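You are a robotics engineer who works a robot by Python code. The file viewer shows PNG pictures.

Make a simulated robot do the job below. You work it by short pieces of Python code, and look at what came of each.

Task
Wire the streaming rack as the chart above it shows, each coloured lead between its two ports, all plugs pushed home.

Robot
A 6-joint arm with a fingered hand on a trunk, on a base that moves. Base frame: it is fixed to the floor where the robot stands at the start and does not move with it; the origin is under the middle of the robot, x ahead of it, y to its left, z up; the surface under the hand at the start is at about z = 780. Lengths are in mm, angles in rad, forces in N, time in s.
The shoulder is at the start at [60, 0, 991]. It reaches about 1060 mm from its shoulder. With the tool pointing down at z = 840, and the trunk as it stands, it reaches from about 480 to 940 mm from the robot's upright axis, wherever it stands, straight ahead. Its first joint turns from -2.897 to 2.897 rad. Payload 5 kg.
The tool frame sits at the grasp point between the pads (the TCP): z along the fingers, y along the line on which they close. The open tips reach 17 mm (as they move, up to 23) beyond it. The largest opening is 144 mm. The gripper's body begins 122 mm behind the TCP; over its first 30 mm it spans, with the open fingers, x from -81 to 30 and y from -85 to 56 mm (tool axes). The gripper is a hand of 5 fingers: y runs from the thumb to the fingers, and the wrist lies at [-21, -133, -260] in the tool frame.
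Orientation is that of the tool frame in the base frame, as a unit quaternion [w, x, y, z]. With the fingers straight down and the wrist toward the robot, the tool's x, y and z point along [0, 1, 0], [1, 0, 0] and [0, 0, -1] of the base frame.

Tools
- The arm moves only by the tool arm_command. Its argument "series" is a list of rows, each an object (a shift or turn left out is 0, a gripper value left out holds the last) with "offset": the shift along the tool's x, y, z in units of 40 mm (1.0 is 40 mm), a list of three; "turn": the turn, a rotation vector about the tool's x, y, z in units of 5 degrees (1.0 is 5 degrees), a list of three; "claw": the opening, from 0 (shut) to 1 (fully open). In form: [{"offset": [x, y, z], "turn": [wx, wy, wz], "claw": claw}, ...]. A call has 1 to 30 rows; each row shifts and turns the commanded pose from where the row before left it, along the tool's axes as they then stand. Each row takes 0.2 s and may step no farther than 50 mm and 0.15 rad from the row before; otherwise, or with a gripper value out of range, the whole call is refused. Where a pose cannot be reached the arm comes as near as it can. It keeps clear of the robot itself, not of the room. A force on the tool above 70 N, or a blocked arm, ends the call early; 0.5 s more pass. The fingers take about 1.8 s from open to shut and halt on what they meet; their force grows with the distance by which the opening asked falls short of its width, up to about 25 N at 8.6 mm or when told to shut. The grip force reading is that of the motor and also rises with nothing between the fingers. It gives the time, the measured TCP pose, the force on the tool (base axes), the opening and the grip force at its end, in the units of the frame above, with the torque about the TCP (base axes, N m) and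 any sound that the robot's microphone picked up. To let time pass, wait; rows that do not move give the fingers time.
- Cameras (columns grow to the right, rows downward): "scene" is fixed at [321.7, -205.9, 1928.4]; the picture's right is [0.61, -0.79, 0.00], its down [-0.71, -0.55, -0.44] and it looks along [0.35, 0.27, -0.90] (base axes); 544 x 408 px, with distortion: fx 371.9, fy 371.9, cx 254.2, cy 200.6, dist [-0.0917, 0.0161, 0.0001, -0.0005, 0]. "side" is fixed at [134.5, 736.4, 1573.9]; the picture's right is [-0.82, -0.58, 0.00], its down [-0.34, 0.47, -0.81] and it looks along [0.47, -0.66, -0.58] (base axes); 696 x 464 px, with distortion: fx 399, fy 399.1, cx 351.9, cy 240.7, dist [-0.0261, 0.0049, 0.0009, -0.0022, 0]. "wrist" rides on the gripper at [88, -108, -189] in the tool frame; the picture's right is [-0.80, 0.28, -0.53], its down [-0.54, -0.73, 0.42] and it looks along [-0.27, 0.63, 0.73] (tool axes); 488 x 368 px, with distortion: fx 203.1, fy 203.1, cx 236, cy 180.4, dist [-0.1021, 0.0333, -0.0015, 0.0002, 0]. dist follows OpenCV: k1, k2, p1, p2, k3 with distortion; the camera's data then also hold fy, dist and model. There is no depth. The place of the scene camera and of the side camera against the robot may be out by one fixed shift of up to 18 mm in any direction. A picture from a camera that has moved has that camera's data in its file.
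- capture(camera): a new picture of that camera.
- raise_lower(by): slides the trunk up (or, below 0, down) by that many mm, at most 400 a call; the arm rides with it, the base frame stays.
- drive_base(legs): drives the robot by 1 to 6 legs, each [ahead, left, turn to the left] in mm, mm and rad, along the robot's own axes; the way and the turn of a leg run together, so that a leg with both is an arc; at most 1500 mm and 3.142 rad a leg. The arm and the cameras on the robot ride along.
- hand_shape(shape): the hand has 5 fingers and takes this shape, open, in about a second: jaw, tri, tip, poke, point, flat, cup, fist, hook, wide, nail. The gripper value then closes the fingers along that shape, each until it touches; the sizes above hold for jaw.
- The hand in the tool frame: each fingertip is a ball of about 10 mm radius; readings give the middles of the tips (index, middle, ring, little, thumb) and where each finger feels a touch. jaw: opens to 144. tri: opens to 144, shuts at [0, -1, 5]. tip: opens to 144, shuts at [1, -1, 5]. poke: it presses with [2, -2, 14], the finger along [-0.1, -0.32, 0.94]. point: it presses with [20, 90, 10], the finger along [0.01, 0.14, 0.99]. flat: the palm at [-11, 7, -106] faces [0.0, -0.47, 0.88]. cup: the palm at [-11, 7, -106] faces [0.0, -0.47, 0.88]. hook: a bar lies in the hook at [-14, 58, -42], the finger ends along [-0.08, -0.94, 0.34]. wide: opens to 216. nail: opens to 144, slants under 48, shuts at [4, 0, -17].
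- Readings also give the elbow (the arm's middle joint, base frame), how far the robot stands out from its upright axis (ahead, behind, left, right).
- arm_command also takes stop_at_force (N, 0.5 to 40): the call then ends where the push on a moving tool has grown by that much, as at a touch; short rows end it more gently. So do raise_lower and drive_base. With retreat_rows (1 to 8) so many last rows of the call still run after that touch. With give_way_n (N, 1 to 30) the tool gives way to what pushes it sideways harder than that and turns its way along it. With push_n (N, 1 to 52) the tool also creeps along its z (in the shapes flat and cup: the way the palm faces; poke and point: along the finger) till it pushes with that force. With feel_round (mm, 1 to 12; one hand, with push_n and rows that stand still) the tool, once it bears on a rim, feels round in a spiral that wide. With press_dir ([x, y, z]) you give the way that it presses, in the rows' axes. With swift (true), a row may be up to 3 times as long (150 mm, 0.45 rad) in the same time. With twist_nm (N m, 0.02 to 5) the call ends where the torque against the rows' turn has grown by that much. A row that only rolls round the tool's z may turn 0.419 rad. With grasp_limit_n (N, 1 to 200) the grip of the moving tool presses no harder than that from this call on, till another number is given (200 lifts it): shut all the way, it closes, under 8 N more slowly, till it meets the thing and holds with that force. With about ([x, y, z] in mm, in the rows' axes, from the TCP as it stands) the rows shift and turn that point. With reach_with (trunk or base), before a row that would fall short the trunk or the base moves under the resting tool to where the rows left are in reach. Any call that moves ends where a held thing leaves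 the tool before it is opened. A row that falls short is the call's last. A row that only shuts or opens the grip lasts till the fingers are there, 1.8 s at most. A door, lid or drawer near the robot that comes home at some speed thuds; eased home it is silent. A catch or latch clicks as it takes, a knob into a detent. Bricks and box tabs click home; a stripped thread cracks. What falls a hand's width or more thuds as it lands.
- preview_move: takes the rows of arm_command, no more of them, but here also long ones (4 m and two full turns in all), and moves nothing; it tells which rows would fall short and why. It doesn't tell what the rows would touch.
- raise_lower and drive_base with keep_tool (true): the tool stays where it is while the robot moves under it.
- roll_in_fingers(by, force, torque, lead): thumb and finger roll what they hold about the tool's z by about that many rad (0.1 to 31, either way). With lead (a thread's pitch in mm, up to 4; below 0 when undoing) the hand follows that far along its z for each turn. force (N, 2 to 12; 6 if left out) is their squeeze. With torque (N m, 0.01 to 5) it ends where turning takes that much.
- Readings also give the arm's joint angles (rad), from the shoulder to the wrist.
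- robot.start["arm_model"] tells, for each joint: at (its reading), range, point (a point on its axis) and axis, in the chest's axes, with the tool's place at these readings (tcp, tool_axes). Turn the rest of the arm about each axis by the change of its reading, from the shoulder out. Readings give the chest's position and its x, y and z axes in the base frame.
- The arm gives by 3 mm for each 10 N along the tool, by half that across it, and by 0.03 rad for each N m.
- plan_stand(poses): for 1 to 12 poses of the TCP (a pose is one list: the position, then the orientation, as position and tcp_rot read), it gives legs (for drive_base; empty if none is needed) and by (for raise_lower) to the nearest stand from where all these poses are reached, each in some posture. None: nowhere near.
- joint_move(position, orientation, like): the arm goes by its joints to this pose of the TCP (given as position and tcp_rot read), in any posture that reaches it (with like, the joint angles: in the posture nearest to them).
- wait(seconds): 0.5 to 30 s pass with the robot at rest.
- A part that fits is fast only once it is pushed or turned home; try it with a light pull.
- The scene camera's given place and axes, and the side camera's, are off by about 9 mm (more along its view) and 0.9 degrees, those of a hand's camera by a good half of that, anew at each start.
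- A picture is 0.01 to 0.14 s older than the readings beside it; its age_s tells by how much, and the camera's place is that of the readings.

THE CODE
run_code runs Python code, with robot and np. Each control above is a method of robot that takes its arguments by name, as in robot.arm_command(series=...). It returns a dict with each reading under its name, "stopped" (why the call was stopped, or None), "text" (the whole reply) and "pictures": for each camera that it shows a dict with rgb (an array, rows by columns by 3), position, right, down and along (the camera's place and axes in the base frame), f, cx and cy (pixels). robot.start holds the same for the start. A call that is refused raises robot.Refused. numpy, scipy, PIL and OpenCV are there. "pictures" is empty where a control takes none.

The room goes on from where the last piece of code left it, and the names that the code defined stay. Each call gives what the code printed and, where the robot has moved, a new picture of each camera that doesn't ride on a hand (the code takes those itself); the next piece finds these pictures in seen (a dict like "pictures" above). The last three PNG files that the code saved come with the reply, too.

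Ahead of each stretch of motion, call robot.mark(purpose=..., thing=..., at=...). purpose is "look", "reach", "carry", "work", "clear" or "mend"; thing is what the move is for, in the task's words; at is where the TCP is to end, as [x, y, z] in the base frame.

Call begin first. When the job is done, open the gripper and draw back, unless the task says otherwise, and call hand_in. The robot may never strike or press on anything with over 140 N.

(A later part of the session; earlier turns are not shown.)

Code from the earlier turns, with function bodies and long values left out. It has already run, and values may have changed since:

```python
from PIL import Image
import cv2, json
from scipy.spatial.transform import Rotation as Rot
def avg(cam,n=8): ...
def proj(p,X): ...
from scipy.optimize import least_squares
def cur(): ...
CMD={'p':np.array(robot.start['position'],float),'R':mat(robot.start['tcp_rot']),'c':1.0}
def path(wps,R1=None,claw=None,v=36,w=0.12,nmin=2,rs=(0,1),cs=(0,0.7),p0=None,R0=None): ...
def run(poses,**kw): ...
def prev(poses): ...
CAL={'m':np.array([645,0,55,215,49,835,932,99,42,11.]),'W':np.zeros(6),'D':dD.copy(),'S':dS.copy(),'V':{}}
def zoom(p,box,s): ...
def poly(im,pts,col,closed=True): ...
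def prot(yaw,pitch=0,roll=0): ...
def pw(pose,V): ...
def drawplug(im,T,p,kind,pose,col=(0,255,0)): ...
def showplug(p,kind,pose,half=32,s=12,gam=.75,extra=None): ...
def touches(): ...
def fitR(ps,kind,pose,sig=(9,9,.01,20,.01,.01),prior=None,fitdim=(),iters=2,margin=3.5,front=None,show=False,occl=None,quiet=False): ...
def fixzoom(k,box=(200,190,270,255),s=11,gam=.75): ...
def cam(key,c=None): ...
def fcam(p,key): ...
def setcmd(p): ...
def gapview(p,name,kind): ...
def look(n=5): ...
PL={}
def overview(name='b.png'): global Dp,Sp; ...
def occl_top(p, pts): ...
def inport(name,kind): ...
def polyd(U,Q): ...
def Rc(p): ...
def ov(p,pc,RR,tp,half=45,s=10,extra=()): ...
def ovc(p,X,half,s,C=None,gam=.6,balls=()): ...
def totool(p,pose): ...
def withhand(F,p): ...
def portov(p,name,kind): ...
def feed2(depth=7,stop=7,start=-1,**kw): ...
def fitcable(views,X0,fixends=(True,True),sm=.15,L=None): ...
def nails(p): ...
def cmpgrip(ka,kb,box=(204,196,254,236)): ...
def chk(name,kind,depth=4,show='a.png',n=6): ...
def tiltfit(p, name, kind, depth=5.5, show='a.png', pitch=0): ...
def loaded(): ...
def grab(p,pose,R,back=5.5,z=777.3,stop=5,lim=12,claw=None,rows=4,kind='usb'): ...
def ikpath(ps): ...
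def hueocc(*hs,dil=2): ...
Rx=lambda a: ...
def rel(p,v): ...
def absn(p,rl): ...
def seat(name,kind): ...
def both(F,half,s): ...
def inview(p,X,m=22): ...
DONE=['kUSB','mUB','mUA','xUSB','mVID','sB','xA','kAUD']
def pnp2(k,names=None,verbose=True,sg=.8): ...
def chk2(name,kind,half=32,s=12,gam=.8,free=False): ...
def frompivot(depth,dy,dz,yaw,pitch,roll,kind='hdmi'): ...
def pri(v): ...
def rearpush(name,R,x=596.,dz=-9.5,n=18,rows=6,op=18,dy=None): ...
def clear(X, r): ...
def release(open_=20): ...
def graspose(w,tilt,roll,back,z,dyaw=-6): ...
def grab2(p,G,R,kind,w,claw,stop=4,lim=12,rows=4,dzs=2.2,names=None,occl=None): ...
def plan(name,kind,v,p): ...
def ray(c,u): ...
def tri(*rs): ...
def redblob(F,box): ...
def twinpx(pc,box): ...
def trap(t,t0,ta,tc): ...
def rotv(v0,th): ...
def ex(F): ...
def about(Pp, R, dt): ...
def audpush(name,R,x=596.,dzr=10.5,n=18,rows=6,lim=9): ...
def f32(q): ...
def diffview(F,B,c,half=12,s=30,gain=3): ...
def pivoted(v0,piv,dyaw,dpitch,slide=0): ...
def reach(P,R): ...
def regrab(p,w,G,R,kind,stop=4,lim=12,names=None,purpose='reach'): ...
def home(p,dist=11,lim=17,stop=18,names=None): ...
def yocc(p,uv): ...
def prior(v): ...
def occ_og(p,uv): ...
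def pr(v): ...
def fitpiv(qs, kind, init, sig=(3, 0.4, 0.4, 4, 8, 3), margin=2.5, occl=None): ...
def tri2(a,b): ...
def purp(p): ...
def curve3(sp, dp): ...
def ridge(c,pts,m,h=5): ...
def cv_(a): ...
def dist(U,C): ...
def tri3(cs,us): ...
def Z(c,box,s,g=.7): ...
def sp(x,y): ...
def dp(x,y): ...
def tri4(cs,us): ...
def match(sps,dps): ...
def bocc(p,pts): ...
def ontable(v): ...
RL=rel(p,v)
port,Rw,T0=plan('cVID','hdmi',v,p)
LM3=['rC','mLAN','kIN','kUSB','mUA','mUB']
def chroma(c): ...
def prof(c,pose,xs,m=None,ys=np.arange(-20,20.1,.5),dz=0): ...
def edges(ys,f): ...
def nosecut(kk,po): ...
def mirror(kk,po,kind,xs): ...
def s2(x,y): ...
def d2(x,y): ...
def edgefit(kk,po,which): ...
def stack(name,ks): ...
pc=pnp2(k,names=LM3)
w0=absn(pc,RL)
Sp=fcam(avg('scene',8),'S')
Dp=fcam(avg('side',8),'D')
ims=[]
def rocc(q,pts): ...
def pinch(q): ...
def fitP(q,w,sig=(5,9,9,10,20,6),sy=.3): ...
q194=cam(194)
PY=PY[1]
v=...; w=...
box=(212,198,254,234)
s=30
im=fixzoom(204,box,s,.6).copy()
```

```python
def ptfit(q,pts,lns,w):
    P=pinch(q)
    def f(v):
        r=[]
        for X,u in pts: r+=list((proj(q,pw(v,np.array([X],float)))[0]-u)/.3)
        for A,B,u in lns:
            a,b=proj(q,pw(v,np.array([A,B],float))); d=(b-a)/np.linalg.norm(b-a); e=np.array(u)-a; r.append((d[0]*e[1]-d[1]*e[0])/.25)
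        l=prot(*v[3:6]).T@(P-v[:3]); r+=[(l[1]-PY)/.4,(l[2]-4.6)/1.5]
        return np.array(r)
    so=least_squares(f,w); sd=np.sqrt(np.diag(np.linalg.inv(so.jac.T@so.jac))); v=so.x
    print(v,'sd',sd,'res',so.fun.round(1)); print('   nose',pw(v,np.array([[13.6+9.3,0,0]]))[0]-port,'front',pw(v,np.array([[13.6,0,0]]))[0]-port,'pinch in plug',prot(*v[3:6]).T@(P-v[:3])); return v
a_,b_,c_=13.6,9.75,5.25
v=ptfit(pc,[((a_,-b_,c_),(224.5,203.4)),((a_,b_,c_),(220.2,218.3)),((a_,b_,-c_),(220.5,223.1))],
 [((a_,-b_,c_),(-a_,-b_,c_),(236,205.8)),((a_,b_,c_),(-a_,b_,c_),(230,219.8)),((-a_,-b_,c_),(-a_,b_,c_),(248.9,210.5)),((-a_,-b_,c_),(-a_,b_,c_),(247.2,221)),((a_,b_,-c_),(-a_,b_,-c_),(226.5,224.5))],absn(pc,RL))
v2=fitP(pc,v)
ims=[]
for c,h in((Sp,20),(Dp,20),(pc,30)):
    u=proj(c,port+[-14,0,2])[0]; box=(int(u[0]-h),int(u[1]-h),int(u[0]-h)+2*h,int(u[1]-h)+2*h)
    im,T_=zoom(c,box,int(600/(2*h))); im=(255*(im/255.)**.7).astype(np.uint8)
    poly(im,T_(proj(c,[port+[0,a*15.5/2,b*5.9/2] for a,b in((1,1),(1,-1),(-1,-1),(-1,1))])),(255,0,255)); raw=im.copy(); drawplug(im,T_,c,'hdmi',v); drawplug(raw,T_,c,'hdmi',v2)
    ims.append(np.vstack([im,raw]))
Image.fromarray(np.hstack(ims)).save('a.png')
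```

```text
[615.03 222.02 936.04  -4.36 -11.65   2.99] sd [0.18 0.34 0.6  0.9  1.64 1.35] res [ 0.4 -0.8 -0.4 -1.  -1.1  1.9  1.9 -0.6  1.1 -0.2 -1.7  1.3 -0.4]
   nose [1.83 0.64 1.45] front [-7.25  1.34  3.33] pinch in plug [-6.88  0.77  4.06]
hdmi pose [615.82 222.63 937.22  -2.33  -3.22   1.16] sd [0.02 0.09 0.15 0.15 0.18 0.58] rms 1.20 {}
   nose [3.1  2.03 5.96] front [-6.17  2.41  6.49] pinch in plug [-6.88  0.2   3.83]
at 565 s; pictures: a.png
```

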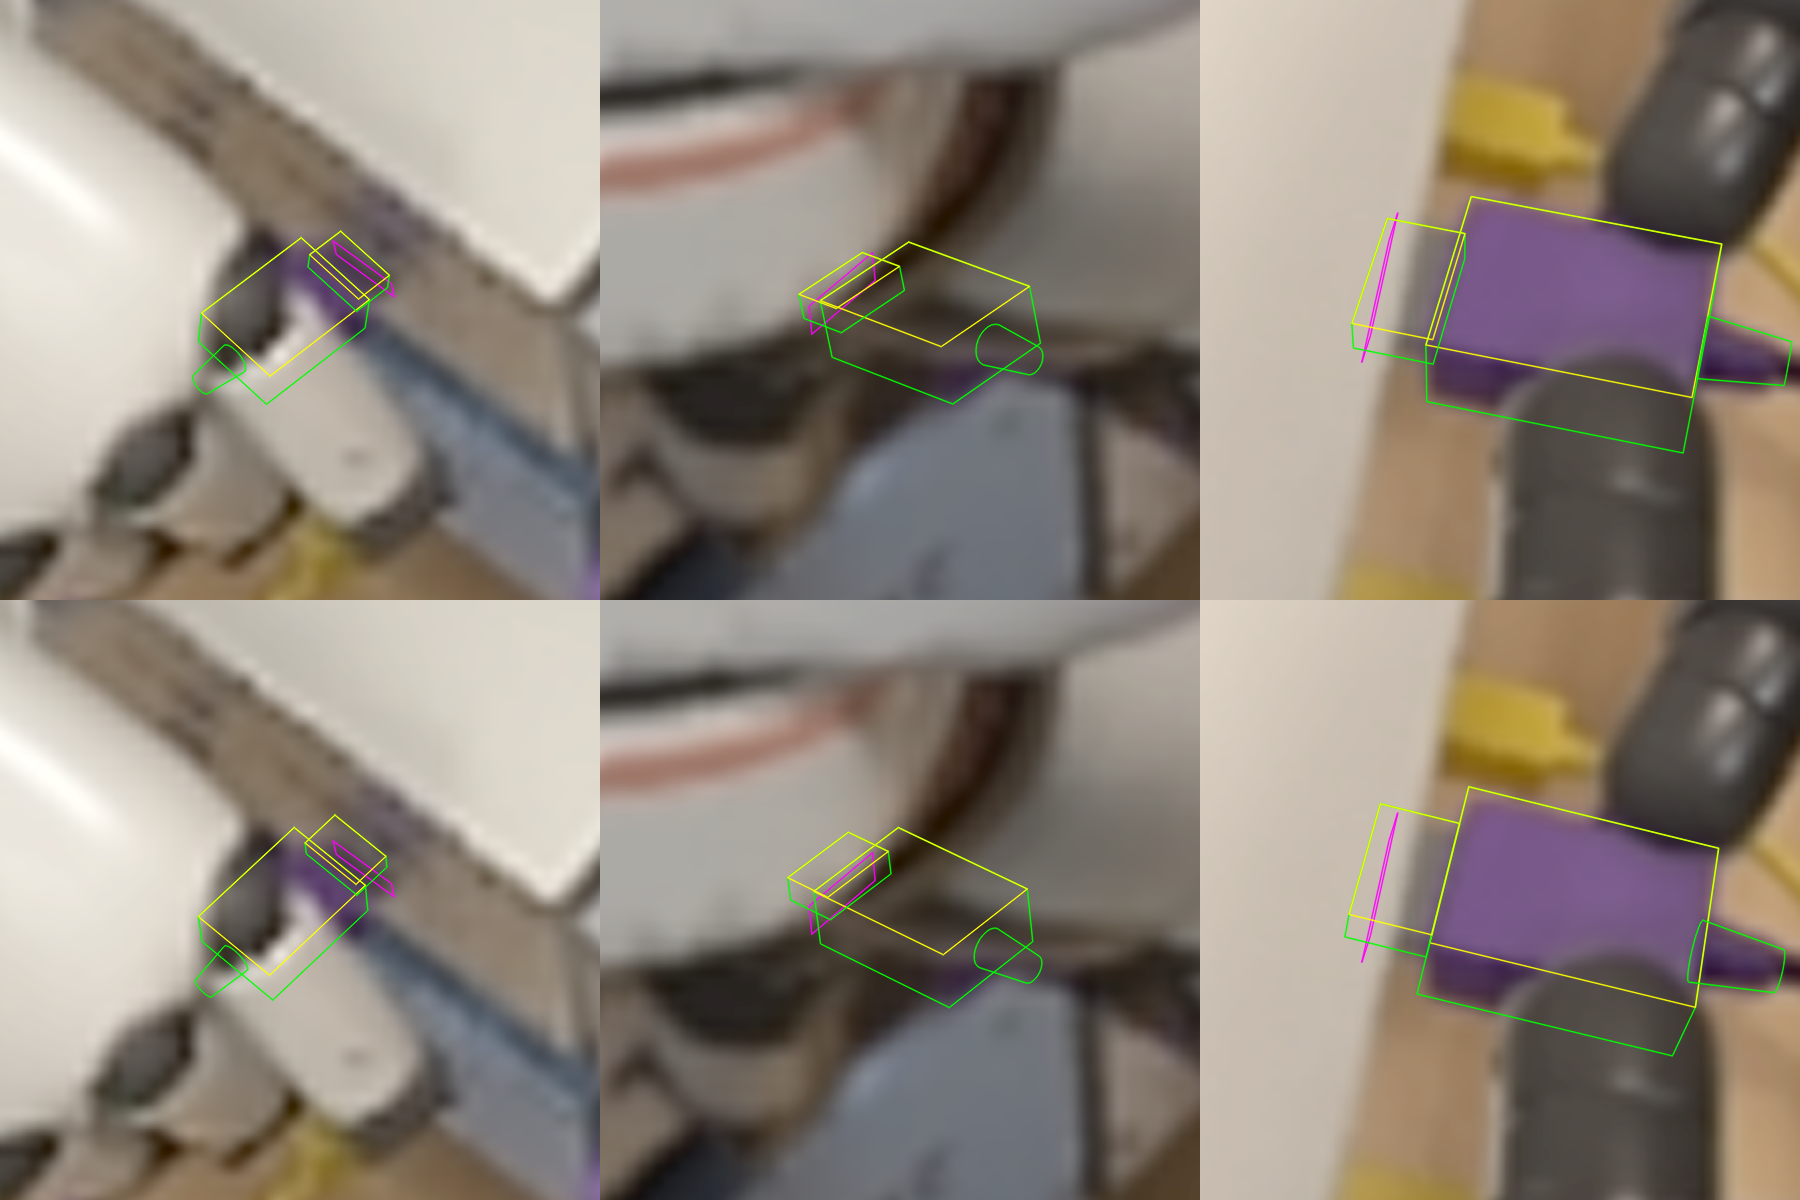

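```python
def edgex(q):
    I=f32(q).astype(np.float32); B=I[...,2]; o=[]
    xs=np.arange(-4,4.01,.1)
    for y in np.r_[np.arange(port[1]+38,port[1]+48,1.),np.arange(port[1]+56,port[1]+66,1.)]:
        uv=proj(q,np.c_[port[0]+xs,np.full(len(xs),y),np.full(len(xs),979.)]).astype(np.float32); f=cv2.remap(B,uv[:,0][None],uv[:,1][None],cv2.INTER_CUBIC)[0]
        g=np.gradient(f); g=np.clip(g-.3*g.max(),0,None); o.append((g*xs).sum()/g.sum())
    return np.round(np.median(o),2),np.round(np.std(o),2)
for kk in(196,197,198,199,200,201,202,203,204):
    print(kk,edgex(cam(kk)),CAL['V'][kk][:3],cam(kk)['position'],cam(kk)['tcp'])
```

```text
196 (np.float64(-0.13), np.float64(0.18)) [-0.15 -0.18  0.98] [ 631.48  320.22 1119.82] [602.78 219.44 917.54]
197 (np.float64(-0.04), np.float64(0.12)) [0.89 0.54 0.25] [ 635.25  319.51 1119.41] [606.94 218.77 917.06]
198 (np.float64(1.16), np.float64(0.08)) [ 1.65 -0.12  0.52] [ 638.86  320.08 1120.98] [607.83 219.37 919.02]
199 (np.float64(1.76), np.float64(0.1)) [ 2.01 -1.05  1.24] [ 641.34  319.62 1117.54] [605.36 217.6  917.06]
200 (np.float64(1.48), np.float64(0.11)) [ 1.92  0.43 -0.29] [ 643.66  319.75 1117.62] [607.35 217.58 917.27]
201 (np.float64(1.99), np.float64(0.33)) [ 1.83 -0.78  0.29] [ 648.07  329.89 1109.71] [605.79 217.2  916.29]
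202 (np.float64(1.4), np.float64(0.12)) [ 2.24 -0.52  0.12] [ 648.6   329.56 1110.62] [606.9  216.19 917.47]
203 (np.float64(1.83), np.float64(0.14)) [ 0.7  -0.36  0.36] [ 647.86  332.06 1111.99] [606.2  218.66 918.85]
204 (np.float64(0.55), np.float64(0.11)) [ 1.74 -1.26 -0.13] [ 644.17  332.64 1118.95] [610.44 219.39 924.18]
at 565 s; pictures: none, as the robot has not moved
```

```python
setcmd(pc)
N=pw(v,np.array([[13.6+8.3,0,0]]))[0]
D=prot(np.degrees(CAL['m'][1]))@prot(v[3]*.85,v[4],v[5]*.5).T
rv=Rot.from_matrix(D).as_rotvec(); print(np.degrees(rv),N)
ps=[]
for f in(.12,.33,.56,.8,1.):
    Df=Rot.from_rotvec(rv*f).as_matrix(); ps.append((N+Df@(pc['tcp']-N),Df@pc['R'],None))
print(ps[-1][0]); prev(ps)
Rm=(ps[2][1]); pd=(Rm.T@np.array([1.,0,0])).tolist()
robot.mark(purpose='work',thing=PL['thing'],at=[float(x) for x in ps[-1][0]+[2,0,0]])
r=run(ps+[ps[-1]]*2,push_n=4,press_dir=pd); touches()
k=look(8); pd_=pnp2(k,names=LM3); cmpgrip(204,k,box=(196,190,256,236)); print(k,pd_['tcp'],edgex(pd_))
```

```text
[ -1.89 -11.59   3.58] [636.42 220.39 931.62]
[612.58 217.5  919.19]
every row is in reach
fingertips at the last pose, as now bent (base frame): [[606.0, 204.0, 936.0], [559.0, 231.0, 984.0], [535.0, 236.0, 979.0], [517.0, 240.0, 975.0], [609.0, 240.0, 936.0]]
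t 566.7 p [613.1, 220.1, 920.0] F [-4.8, 1.9, -0.2] T [-0.02, -0.02, 0.02] open 14.0 grip 17.6 stop None
  > mean force: [-4.95, 1.99, -0.68]
  > touch: [[2.0, 8.4, -13.8], -, -, -, [2.2, -11.0, -15.9]]
  > joints allow a turn about the tool's z of: [1.222, -2.269]
   meas-cmd [0.52 2.6  0.81] deg [ 0.09 -0.39 -0.21] tips [4.3, 15.3, -16.2] [3.4, -18.9, -17.7]
touch world [[606.5, 213.1, 933.2], None, None, None, [607.8, 232.6, 934.0]]
pnp2 205 ['kIN', 'kUSB', 'mUB'] 0 d [ 0.66 -0.15  0.46] sd [0.4  0.69 0.65] res [-0.1  0.2 -3.8 -1.6  8.1  0.4] true tcp [613.18 219.29 919.92] cmd [612.58 217.5  919.19]
205 [613.18 219.29 919.92] (np.float64(0.48), np.float64(0.13))
at 567 s; pictures: scene, side, c.png
```

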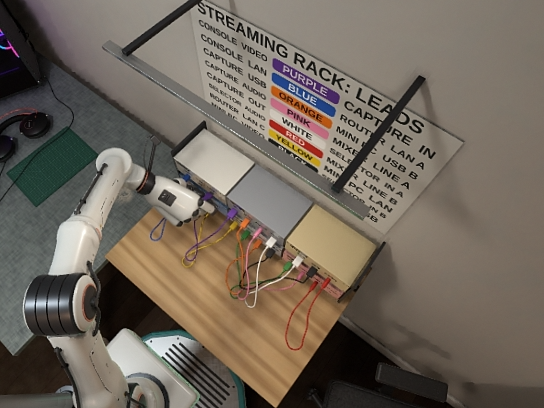

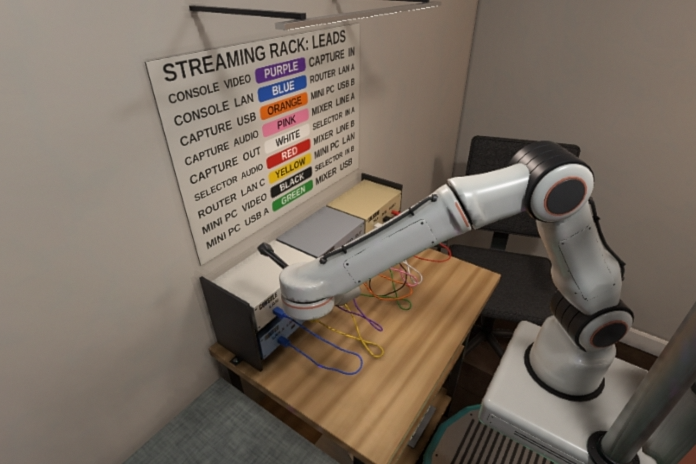

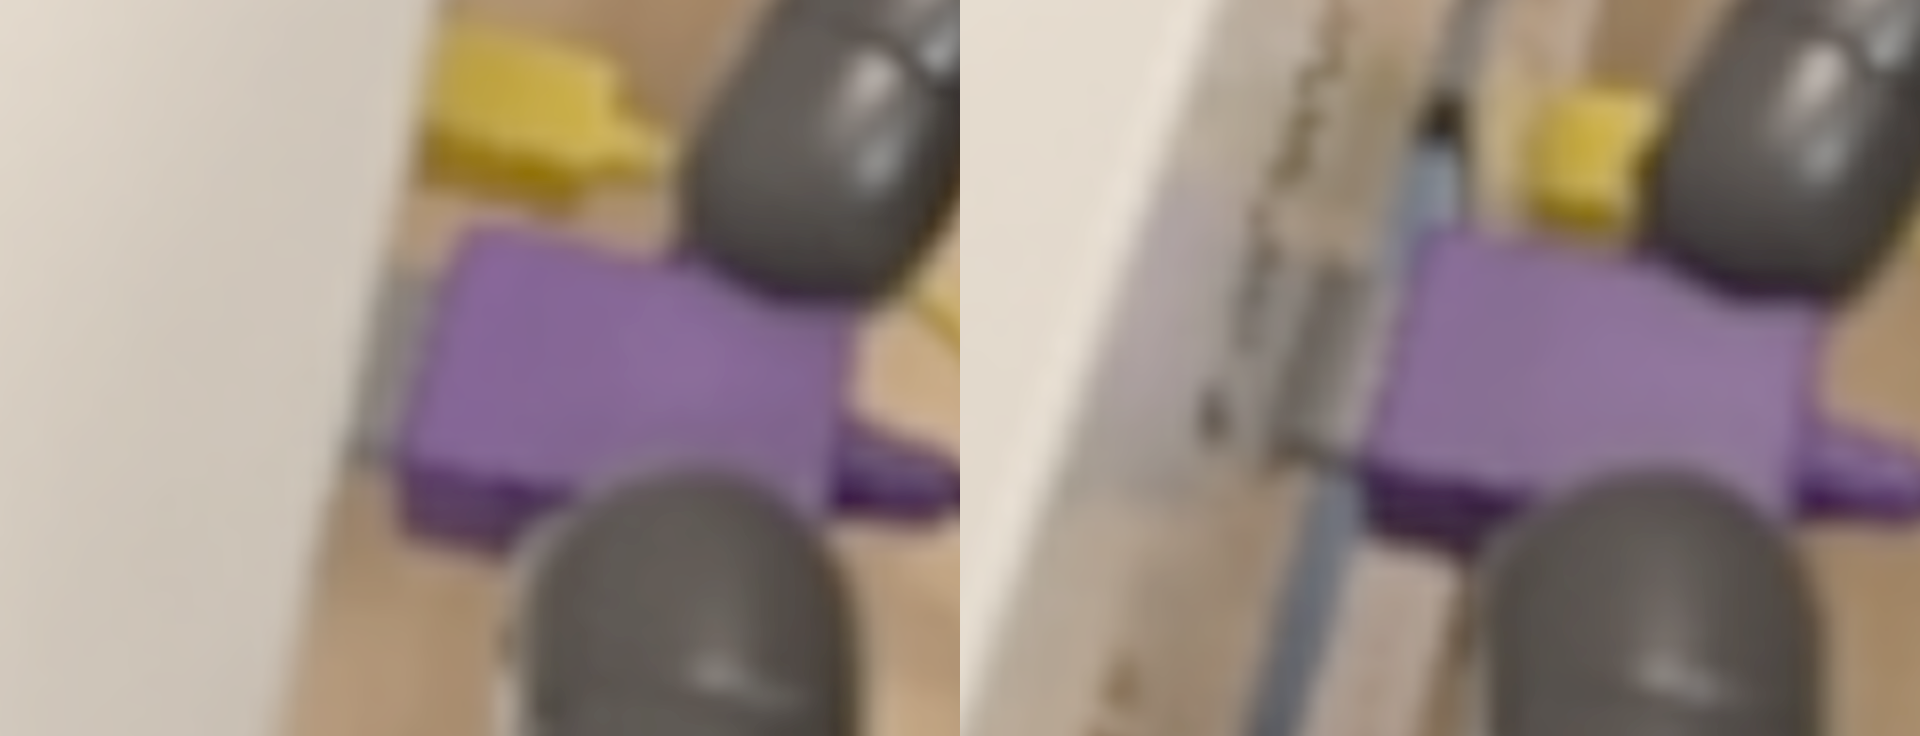

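```python
def grid(kk,box,s=30,gam=.6):
    im=fixzoom(kk,box,s,gam).copy()
    for x in range(box[0],box[2],2):
        c=int((x-box[0]+.5)*s); cv2.line(im,(c,0),(c,12),(0,255,255),1); cv2.putText(im,str(x),(c-16,28),0,.5,(0,255,255),1)
    for y in range(box[1],box[3],2):
        c=int((y-box[1]+.5)*s); cv2.line(im,(0,c),(12,c),(0,255,255),1); cv2.putText(im,str(y),(14,c+5),0,.5,(0,255,255),1)
    return im
pk=look(12); pe=pnp2(pk,names=['kIN','kUSB'])
box=(204,198,254,230); im=grid(pk,box,28,.9); T_=lambda uv:(np.atleast_2d(uv)-box[:2]+.5)*28-.5
portov(pe,'cVID','hdmi')(im,T_)
Image.fromarray(im).save('a.png')
Image.fromarray(gapview(pe,'cVID','hdmi')).save('b.png')
Image.fromarray(cv2.resize(pe['rgb'],None,fx=3,fy=3,interpolation=cv2.INTER_CUBIC)).save('c.png')
```

```text
pnp2 206 ['kIN', 'kUSB'] 0 d [ 0.95 -0.2   0.48] sd [0.49 0.71 0.67] res [ 0.6  0.4 -3.2 -1.4] true tcp [613.46 219.24 919.94] cmd [612.58 217.5  919.19]
at 567 s; pictures: a.png, b.png, c.png
```

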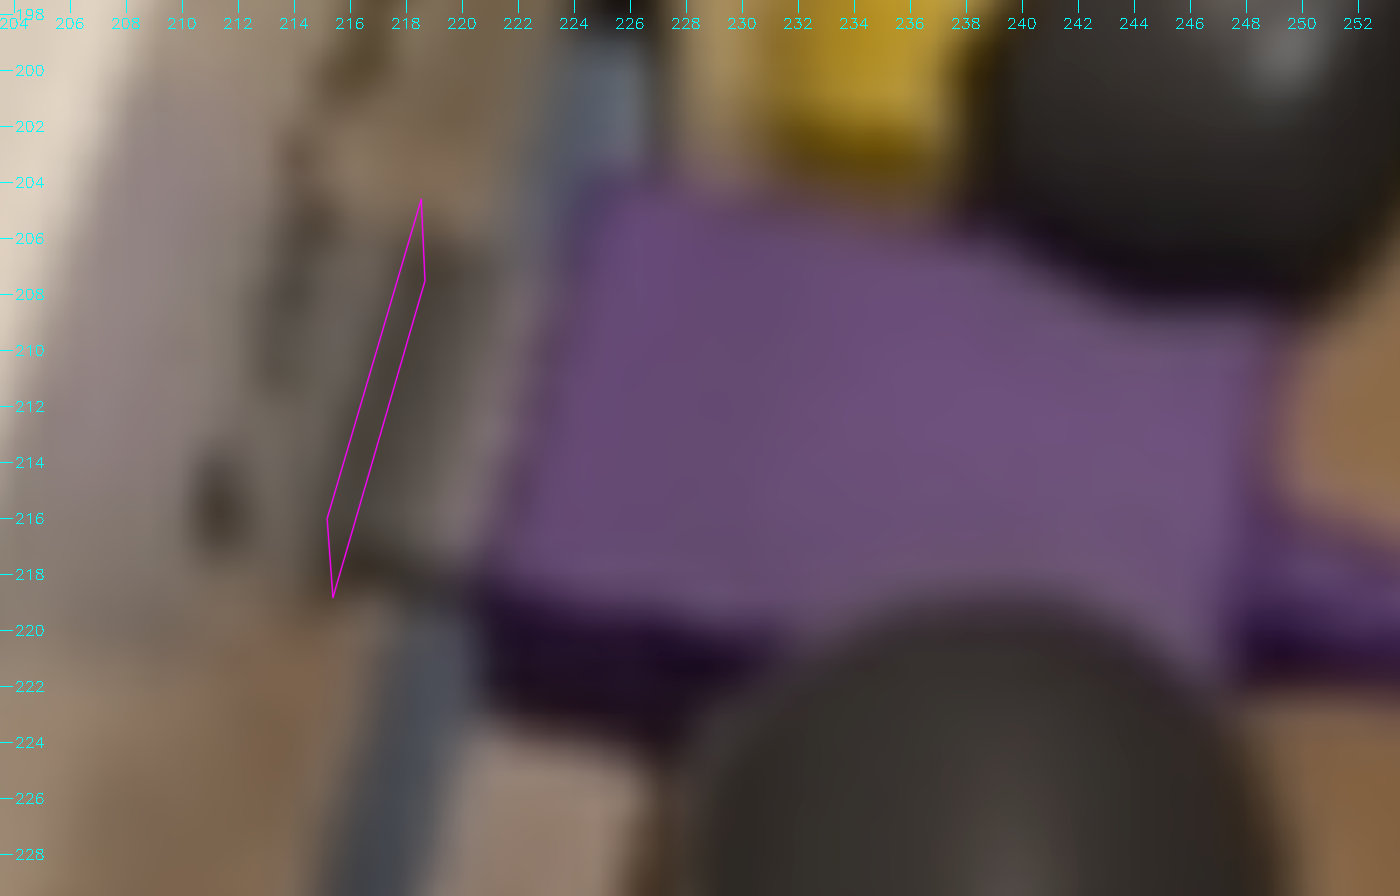

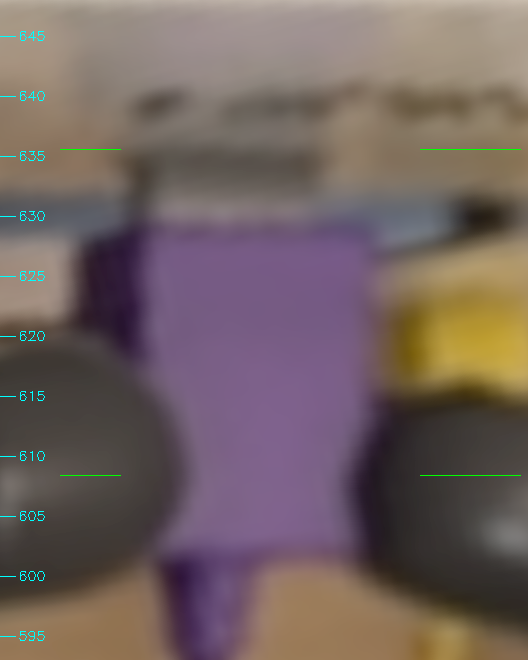

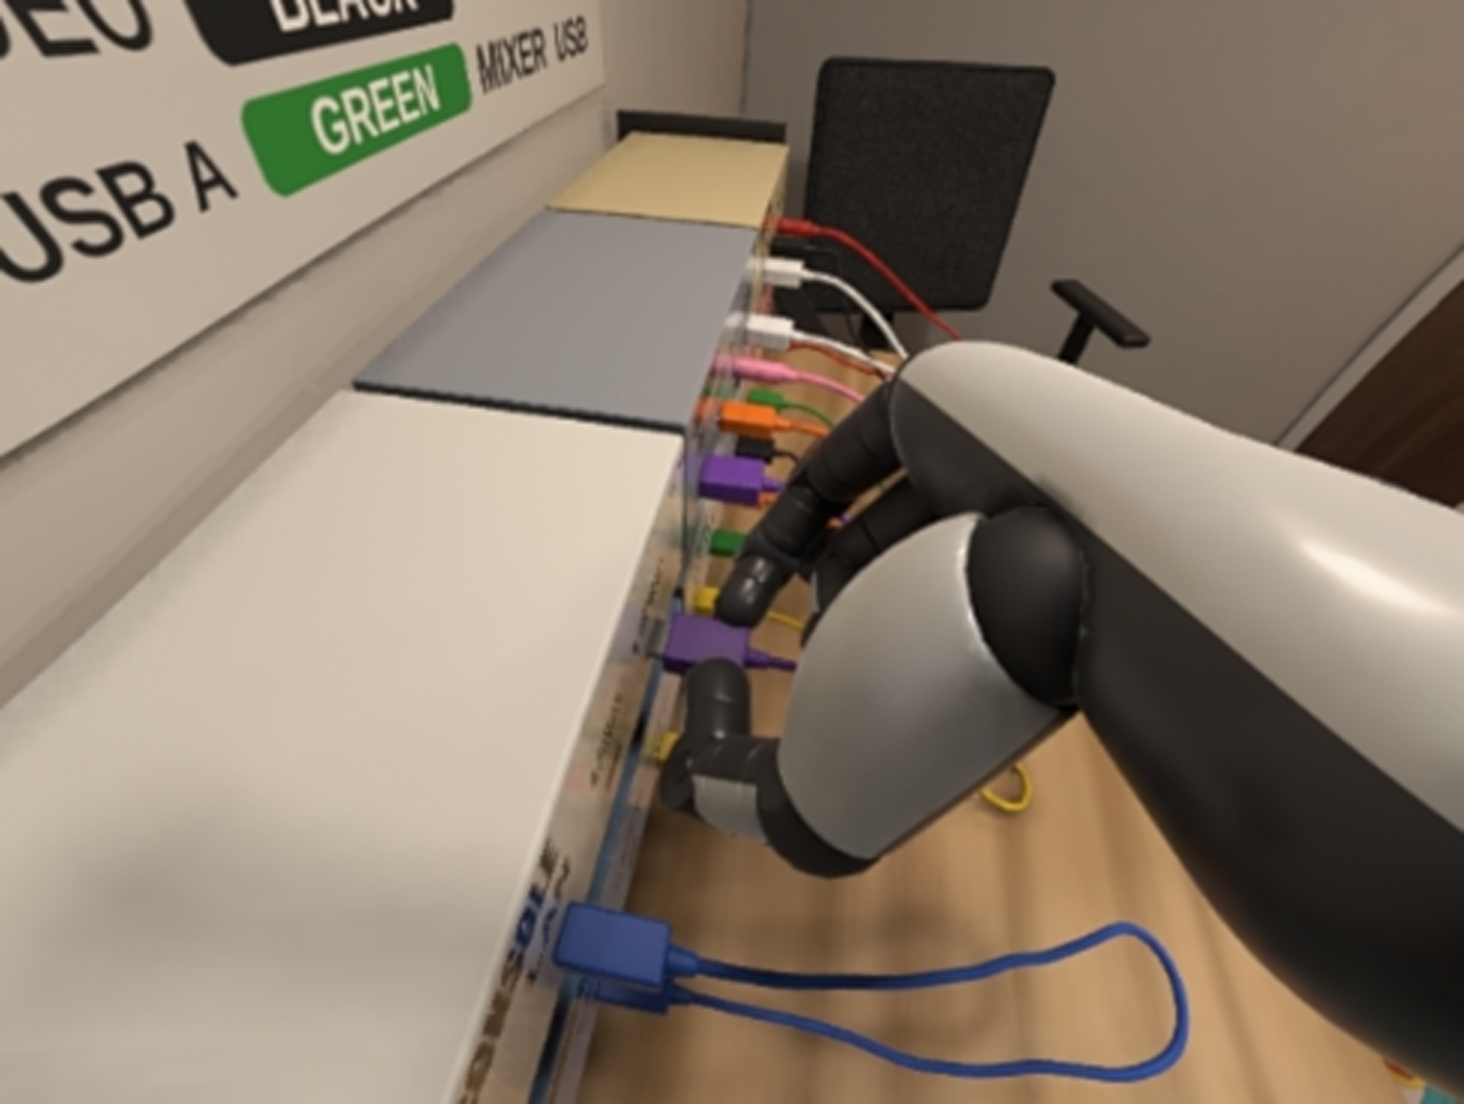

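```python
v=ptfit(pe,[((a_,-b_,c_),(224.7,203.8)),((a_,b_,c_),(220.5,218.2)),((a_,b_,-c_),(220.7,223.0))],
 [((a_,-b_,c_),(-a_,-b_,c_),(236,205.6)),((a_,b_,c_),(-a_,b_,c_),(230,219.9)),((-a_,-b_,c_),(-a_,b_,c_),(249.2,210.5)),((-a_,-b_,c_),(-a_,b_,c_),(247.4,221)),((a_,b_,-c_),(-a_,b_,-c_),(226,224.6))],absn(pe,RL))
setcmd(pe); P0=CMD['p'].copy(); Rw=CMD['R'].copy()
robot.mark(purpose='work',thing=PL['thing'],at=[float(x) for x in P0+[7,0,0]])
r=run([(P0+[d,min(d,2.5)*.25,-min(d,4)*.12],Rw,None) for d in np.arange(1.5,12.1,1.5)],grasp_limit_n=19,stop_at_force=16); touches()
print([l for l in r['text'].split('\n') if 'heard' in l or 'stopped' in l])
k=look(8); pf=pnp2(k,names=['kIN','kUSB']); cmpgrip(pk,k,box=(200,190,260,236))
Image.fromarray(gapview(pf,'cVID','hdmi')).save('b.png')
```

```text
[615.19 221.95 931.61  -1.1    0.28   2.06] sd [0.17 0.36 0.6  0.9  1.65 1.32] res [ 0.6 -1.7 -0.3 -0.5 -0.8  2.4  0.8 -0.1  0.6 -0.2 -0.9  0.8  0. ]
   nose [2.52 1.83 1.76] front [-6.78  2.01  1.71] pinch in plug [-7.2   0.6   4.61]
t 568.7 p [622.4, 219.7, 919.2] F [-8.9, 0.6, 1.0] T [0.05, -0.09, 0.02] open 14.2 grip 18.5 stop None
  > touch: [[1.6, 9.3, -13.4], -, -, -, [-0.2, -11.3, -14.2]]
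  > joints allow a turn about the tool's z of: [1.222, -2.269]
  > heard: snap
   meas-cmd [-3.06 -0.16 -0.26] deg [-0.03  0.08 -0.06] tips [4.3, 15.3, -16.2] [1.5, -18.7, -18.7]
touch world [[615.7, 211.8, 931.9], None, None, None, [616.0, 232.4, 930.5]]
['heard: snap']
pnp2 207 ['kIN', 'kUSB'] 0 d [ 0.37 -0.04  0.18] sd [0.37 0.66 0.59] res [ 0.4  0.5 -0.9 -0.9] true tcp [623.43 219.24 919.8 ] cmd [625.46 219.86 919.46]
at 569 s; pictures: scene, side, c.png, b.png
```

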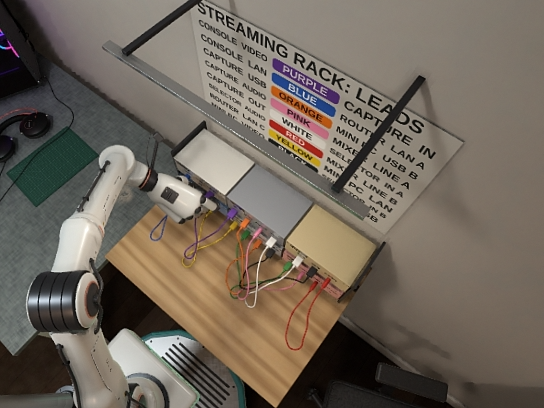

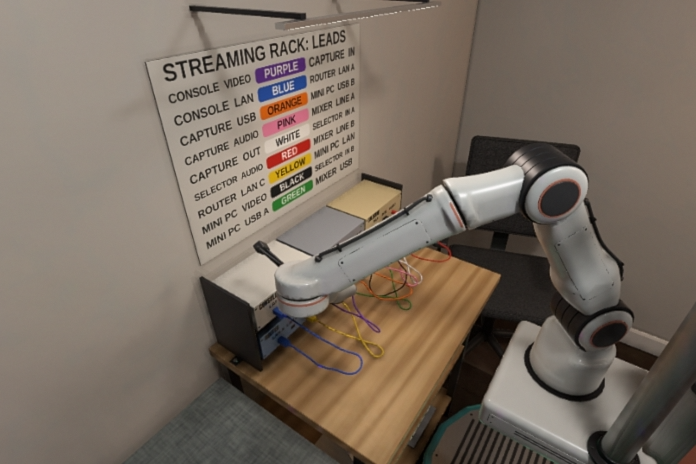

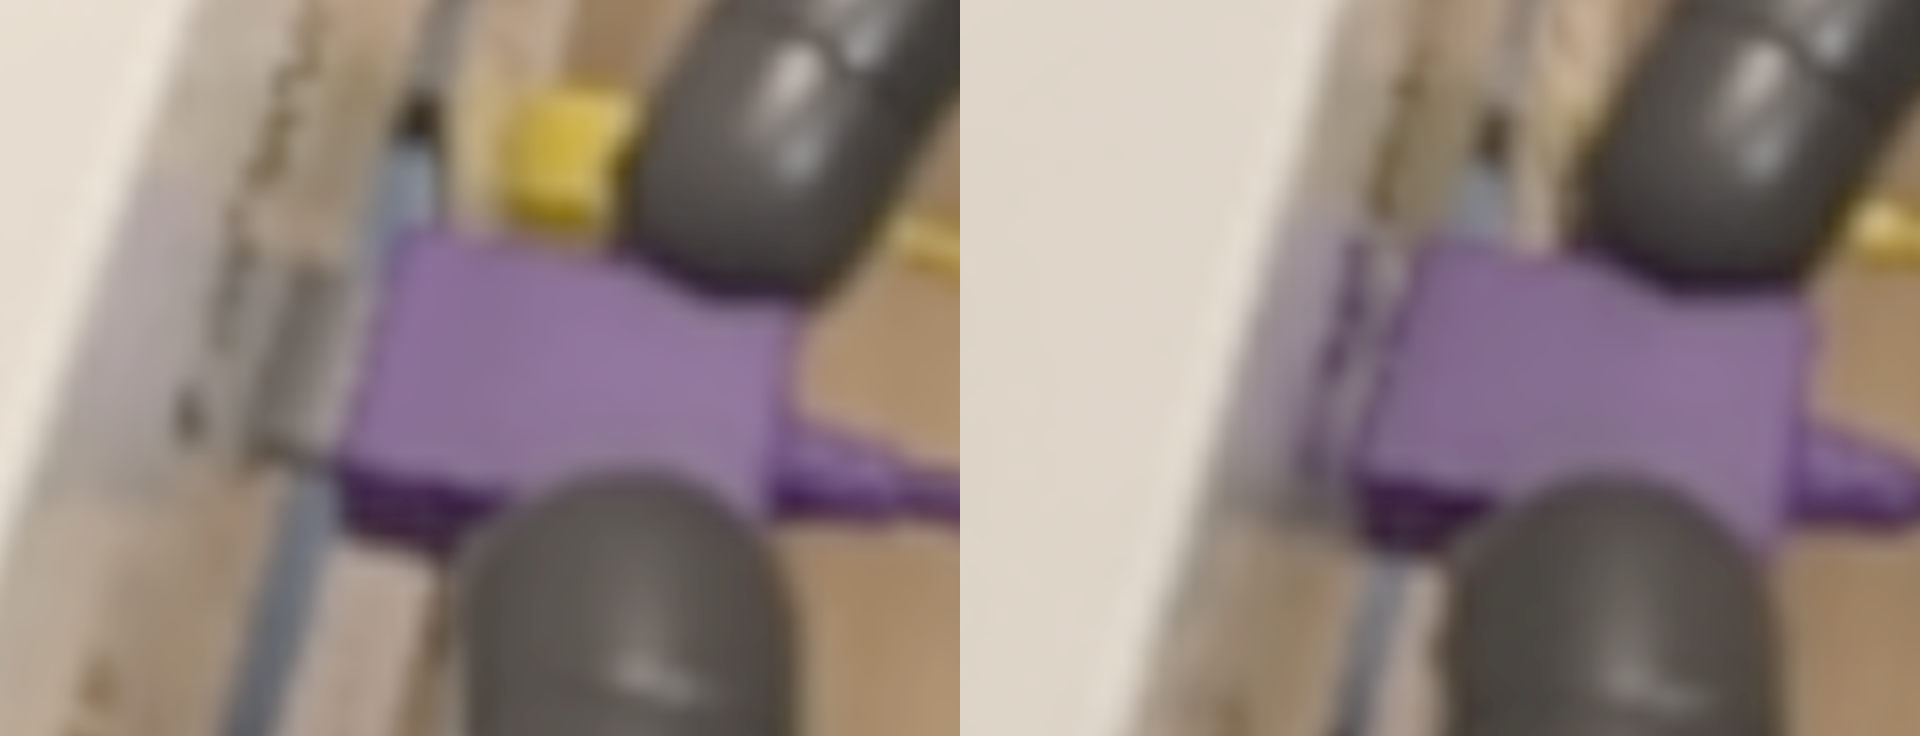

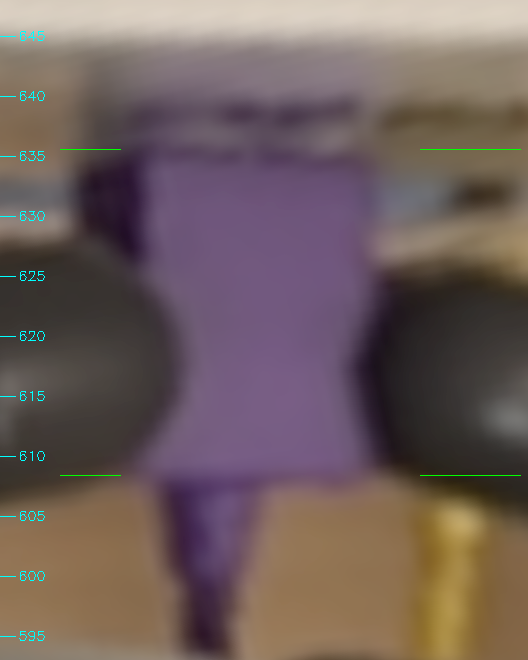

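```python
DONE.append('cVID')
ps=release(24); R0=CMD['R'].copy(); Q=cur()[0]
ps=[(Q+[-1.5,0,0],R0,None),(Q+[-3,0,.5],R0,20/140),(Q+[-4,0,3],R0,28/140),(Q+[-6,0,10],R0,32/140)]
END=np.array([490,225,1040.])
CMD_c=CMD['c']; CMD['c']=32/140
tail=path([Q+[-22,1,45],Q+[-70,3,90],END],R1=R0,claw=.6,v=32,cs=(.35,1),p0=ps[-1][0],R0=R0); CMD['c']=CMD_c
prev(ps+tail); print(len(ps+tail))
robot.mark(purpose='clear',thing=PL['thing'],at=[float(x) for x in END])
r=run(ps+tail); print(r['text'])
k=look(12); pg=pnp2(k)
Image.fromarray(cv2.resize(pg['rgb'],None,fx=3,fy=3,interpolation=cv2.INTER_CUBIC)).save('c.png')
overview('b.png')
```

```text
every row is in reach
fingertips at the last pose, as now bent (base frame): [[484.0, 210.0, 1056.0], [436.0, 237.0, 1104.0], [413.0, 242.0, 1099.0], [395.0, 246.0, 1095.0], [485.0, 245.0, 1055.0]]
11
t 571.4 p [488.6, 225.6, 1039.4] F [0.4, -0.2, -0.1] T [-0.02, 0.01, -0.01] open 84.7 grip 0.0 stop None
  > joints allow a turn about the tool's z of: [1.222, -2.269]
   meas-cmd [-1.4  0.6 -0.6] deg [-0.04 -0.11  0.11] tips [-0.4, 52.8, 4.9] [1.8, -52.6, 4.2]
time: 571.4
position: [488.6, 225.6, 1039.4]
tcp_rot: [0.041, 0.959, -0.046, 0.277]
contact_force: [0.4, -0.2, -0.1]
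torque: [-0.02, 0.01, -0.01]
opening: 84.7
grasp_force: 0.0
shape: nail
fingertips: [[-0.4, 52.8, 4.9], [-13.1, -6.3, -66.7], [-34.7, -9.6, -79.1], [-52.0, -12.1, -87.9], [1.8, -52.6, 4.2]]
joint angles: [-0.927, 0.115, 0.0, 1.787, -1.466, 2.063, 2.187]
elbow: [105.1, 61.6, 1336.2]
joints allow a turn about the tool's z of: [1.222, -2.269]
trunk travel left (down, up): [-400.0, 190.0]
robot x, y, heading: [1.4, 0.7, -0.003]
stands out: [516.0, 319.0, 448.0, 319.0]
chest position: [0.2, 1.7, 990.3]
chest axes: [[1.0, 0.0, -0.0004], [0.0, 1.0, -0.0013], [0.0004, 0.0013, 1.0]]
pnp2 208 ['kUSB', 'mUB', 'mUA', 'xUSB', 'mVID', 'sB', 'kAUD', 'sA', 'kOUT', 'xB', 'sAUD', 'rC', 'mLAN', 'rA', 'kIN', 'cLAN', 'cVID'] 5 d [ 0.3  -0.14 -0.18] sd [0.24 0.22 0.36] res [-1.4  0.5 -0.4 -1.2  0.2  0.9 -1.6  0.4 -0.2  1.9  1.  -0.   0.6 -1.  -0.8  0.6 -0.5 -0.3 -0.3 -0.3 -0.2 -0.7  0.2  0.   0.  -0.   1.4  1.8 -0.1  0.3  0.4
  0.2 -0.1 -0.6 -0.1 -0.3  0.2 -0.1 -0.2  0.4 -0.1 -0.4  0.2 -0.6] true tcp [ 490.62  223.74 1039.78] cmd [ 490.  225. 1040.]
at 571 s; pictures: scene, side, c.png, b.png
```

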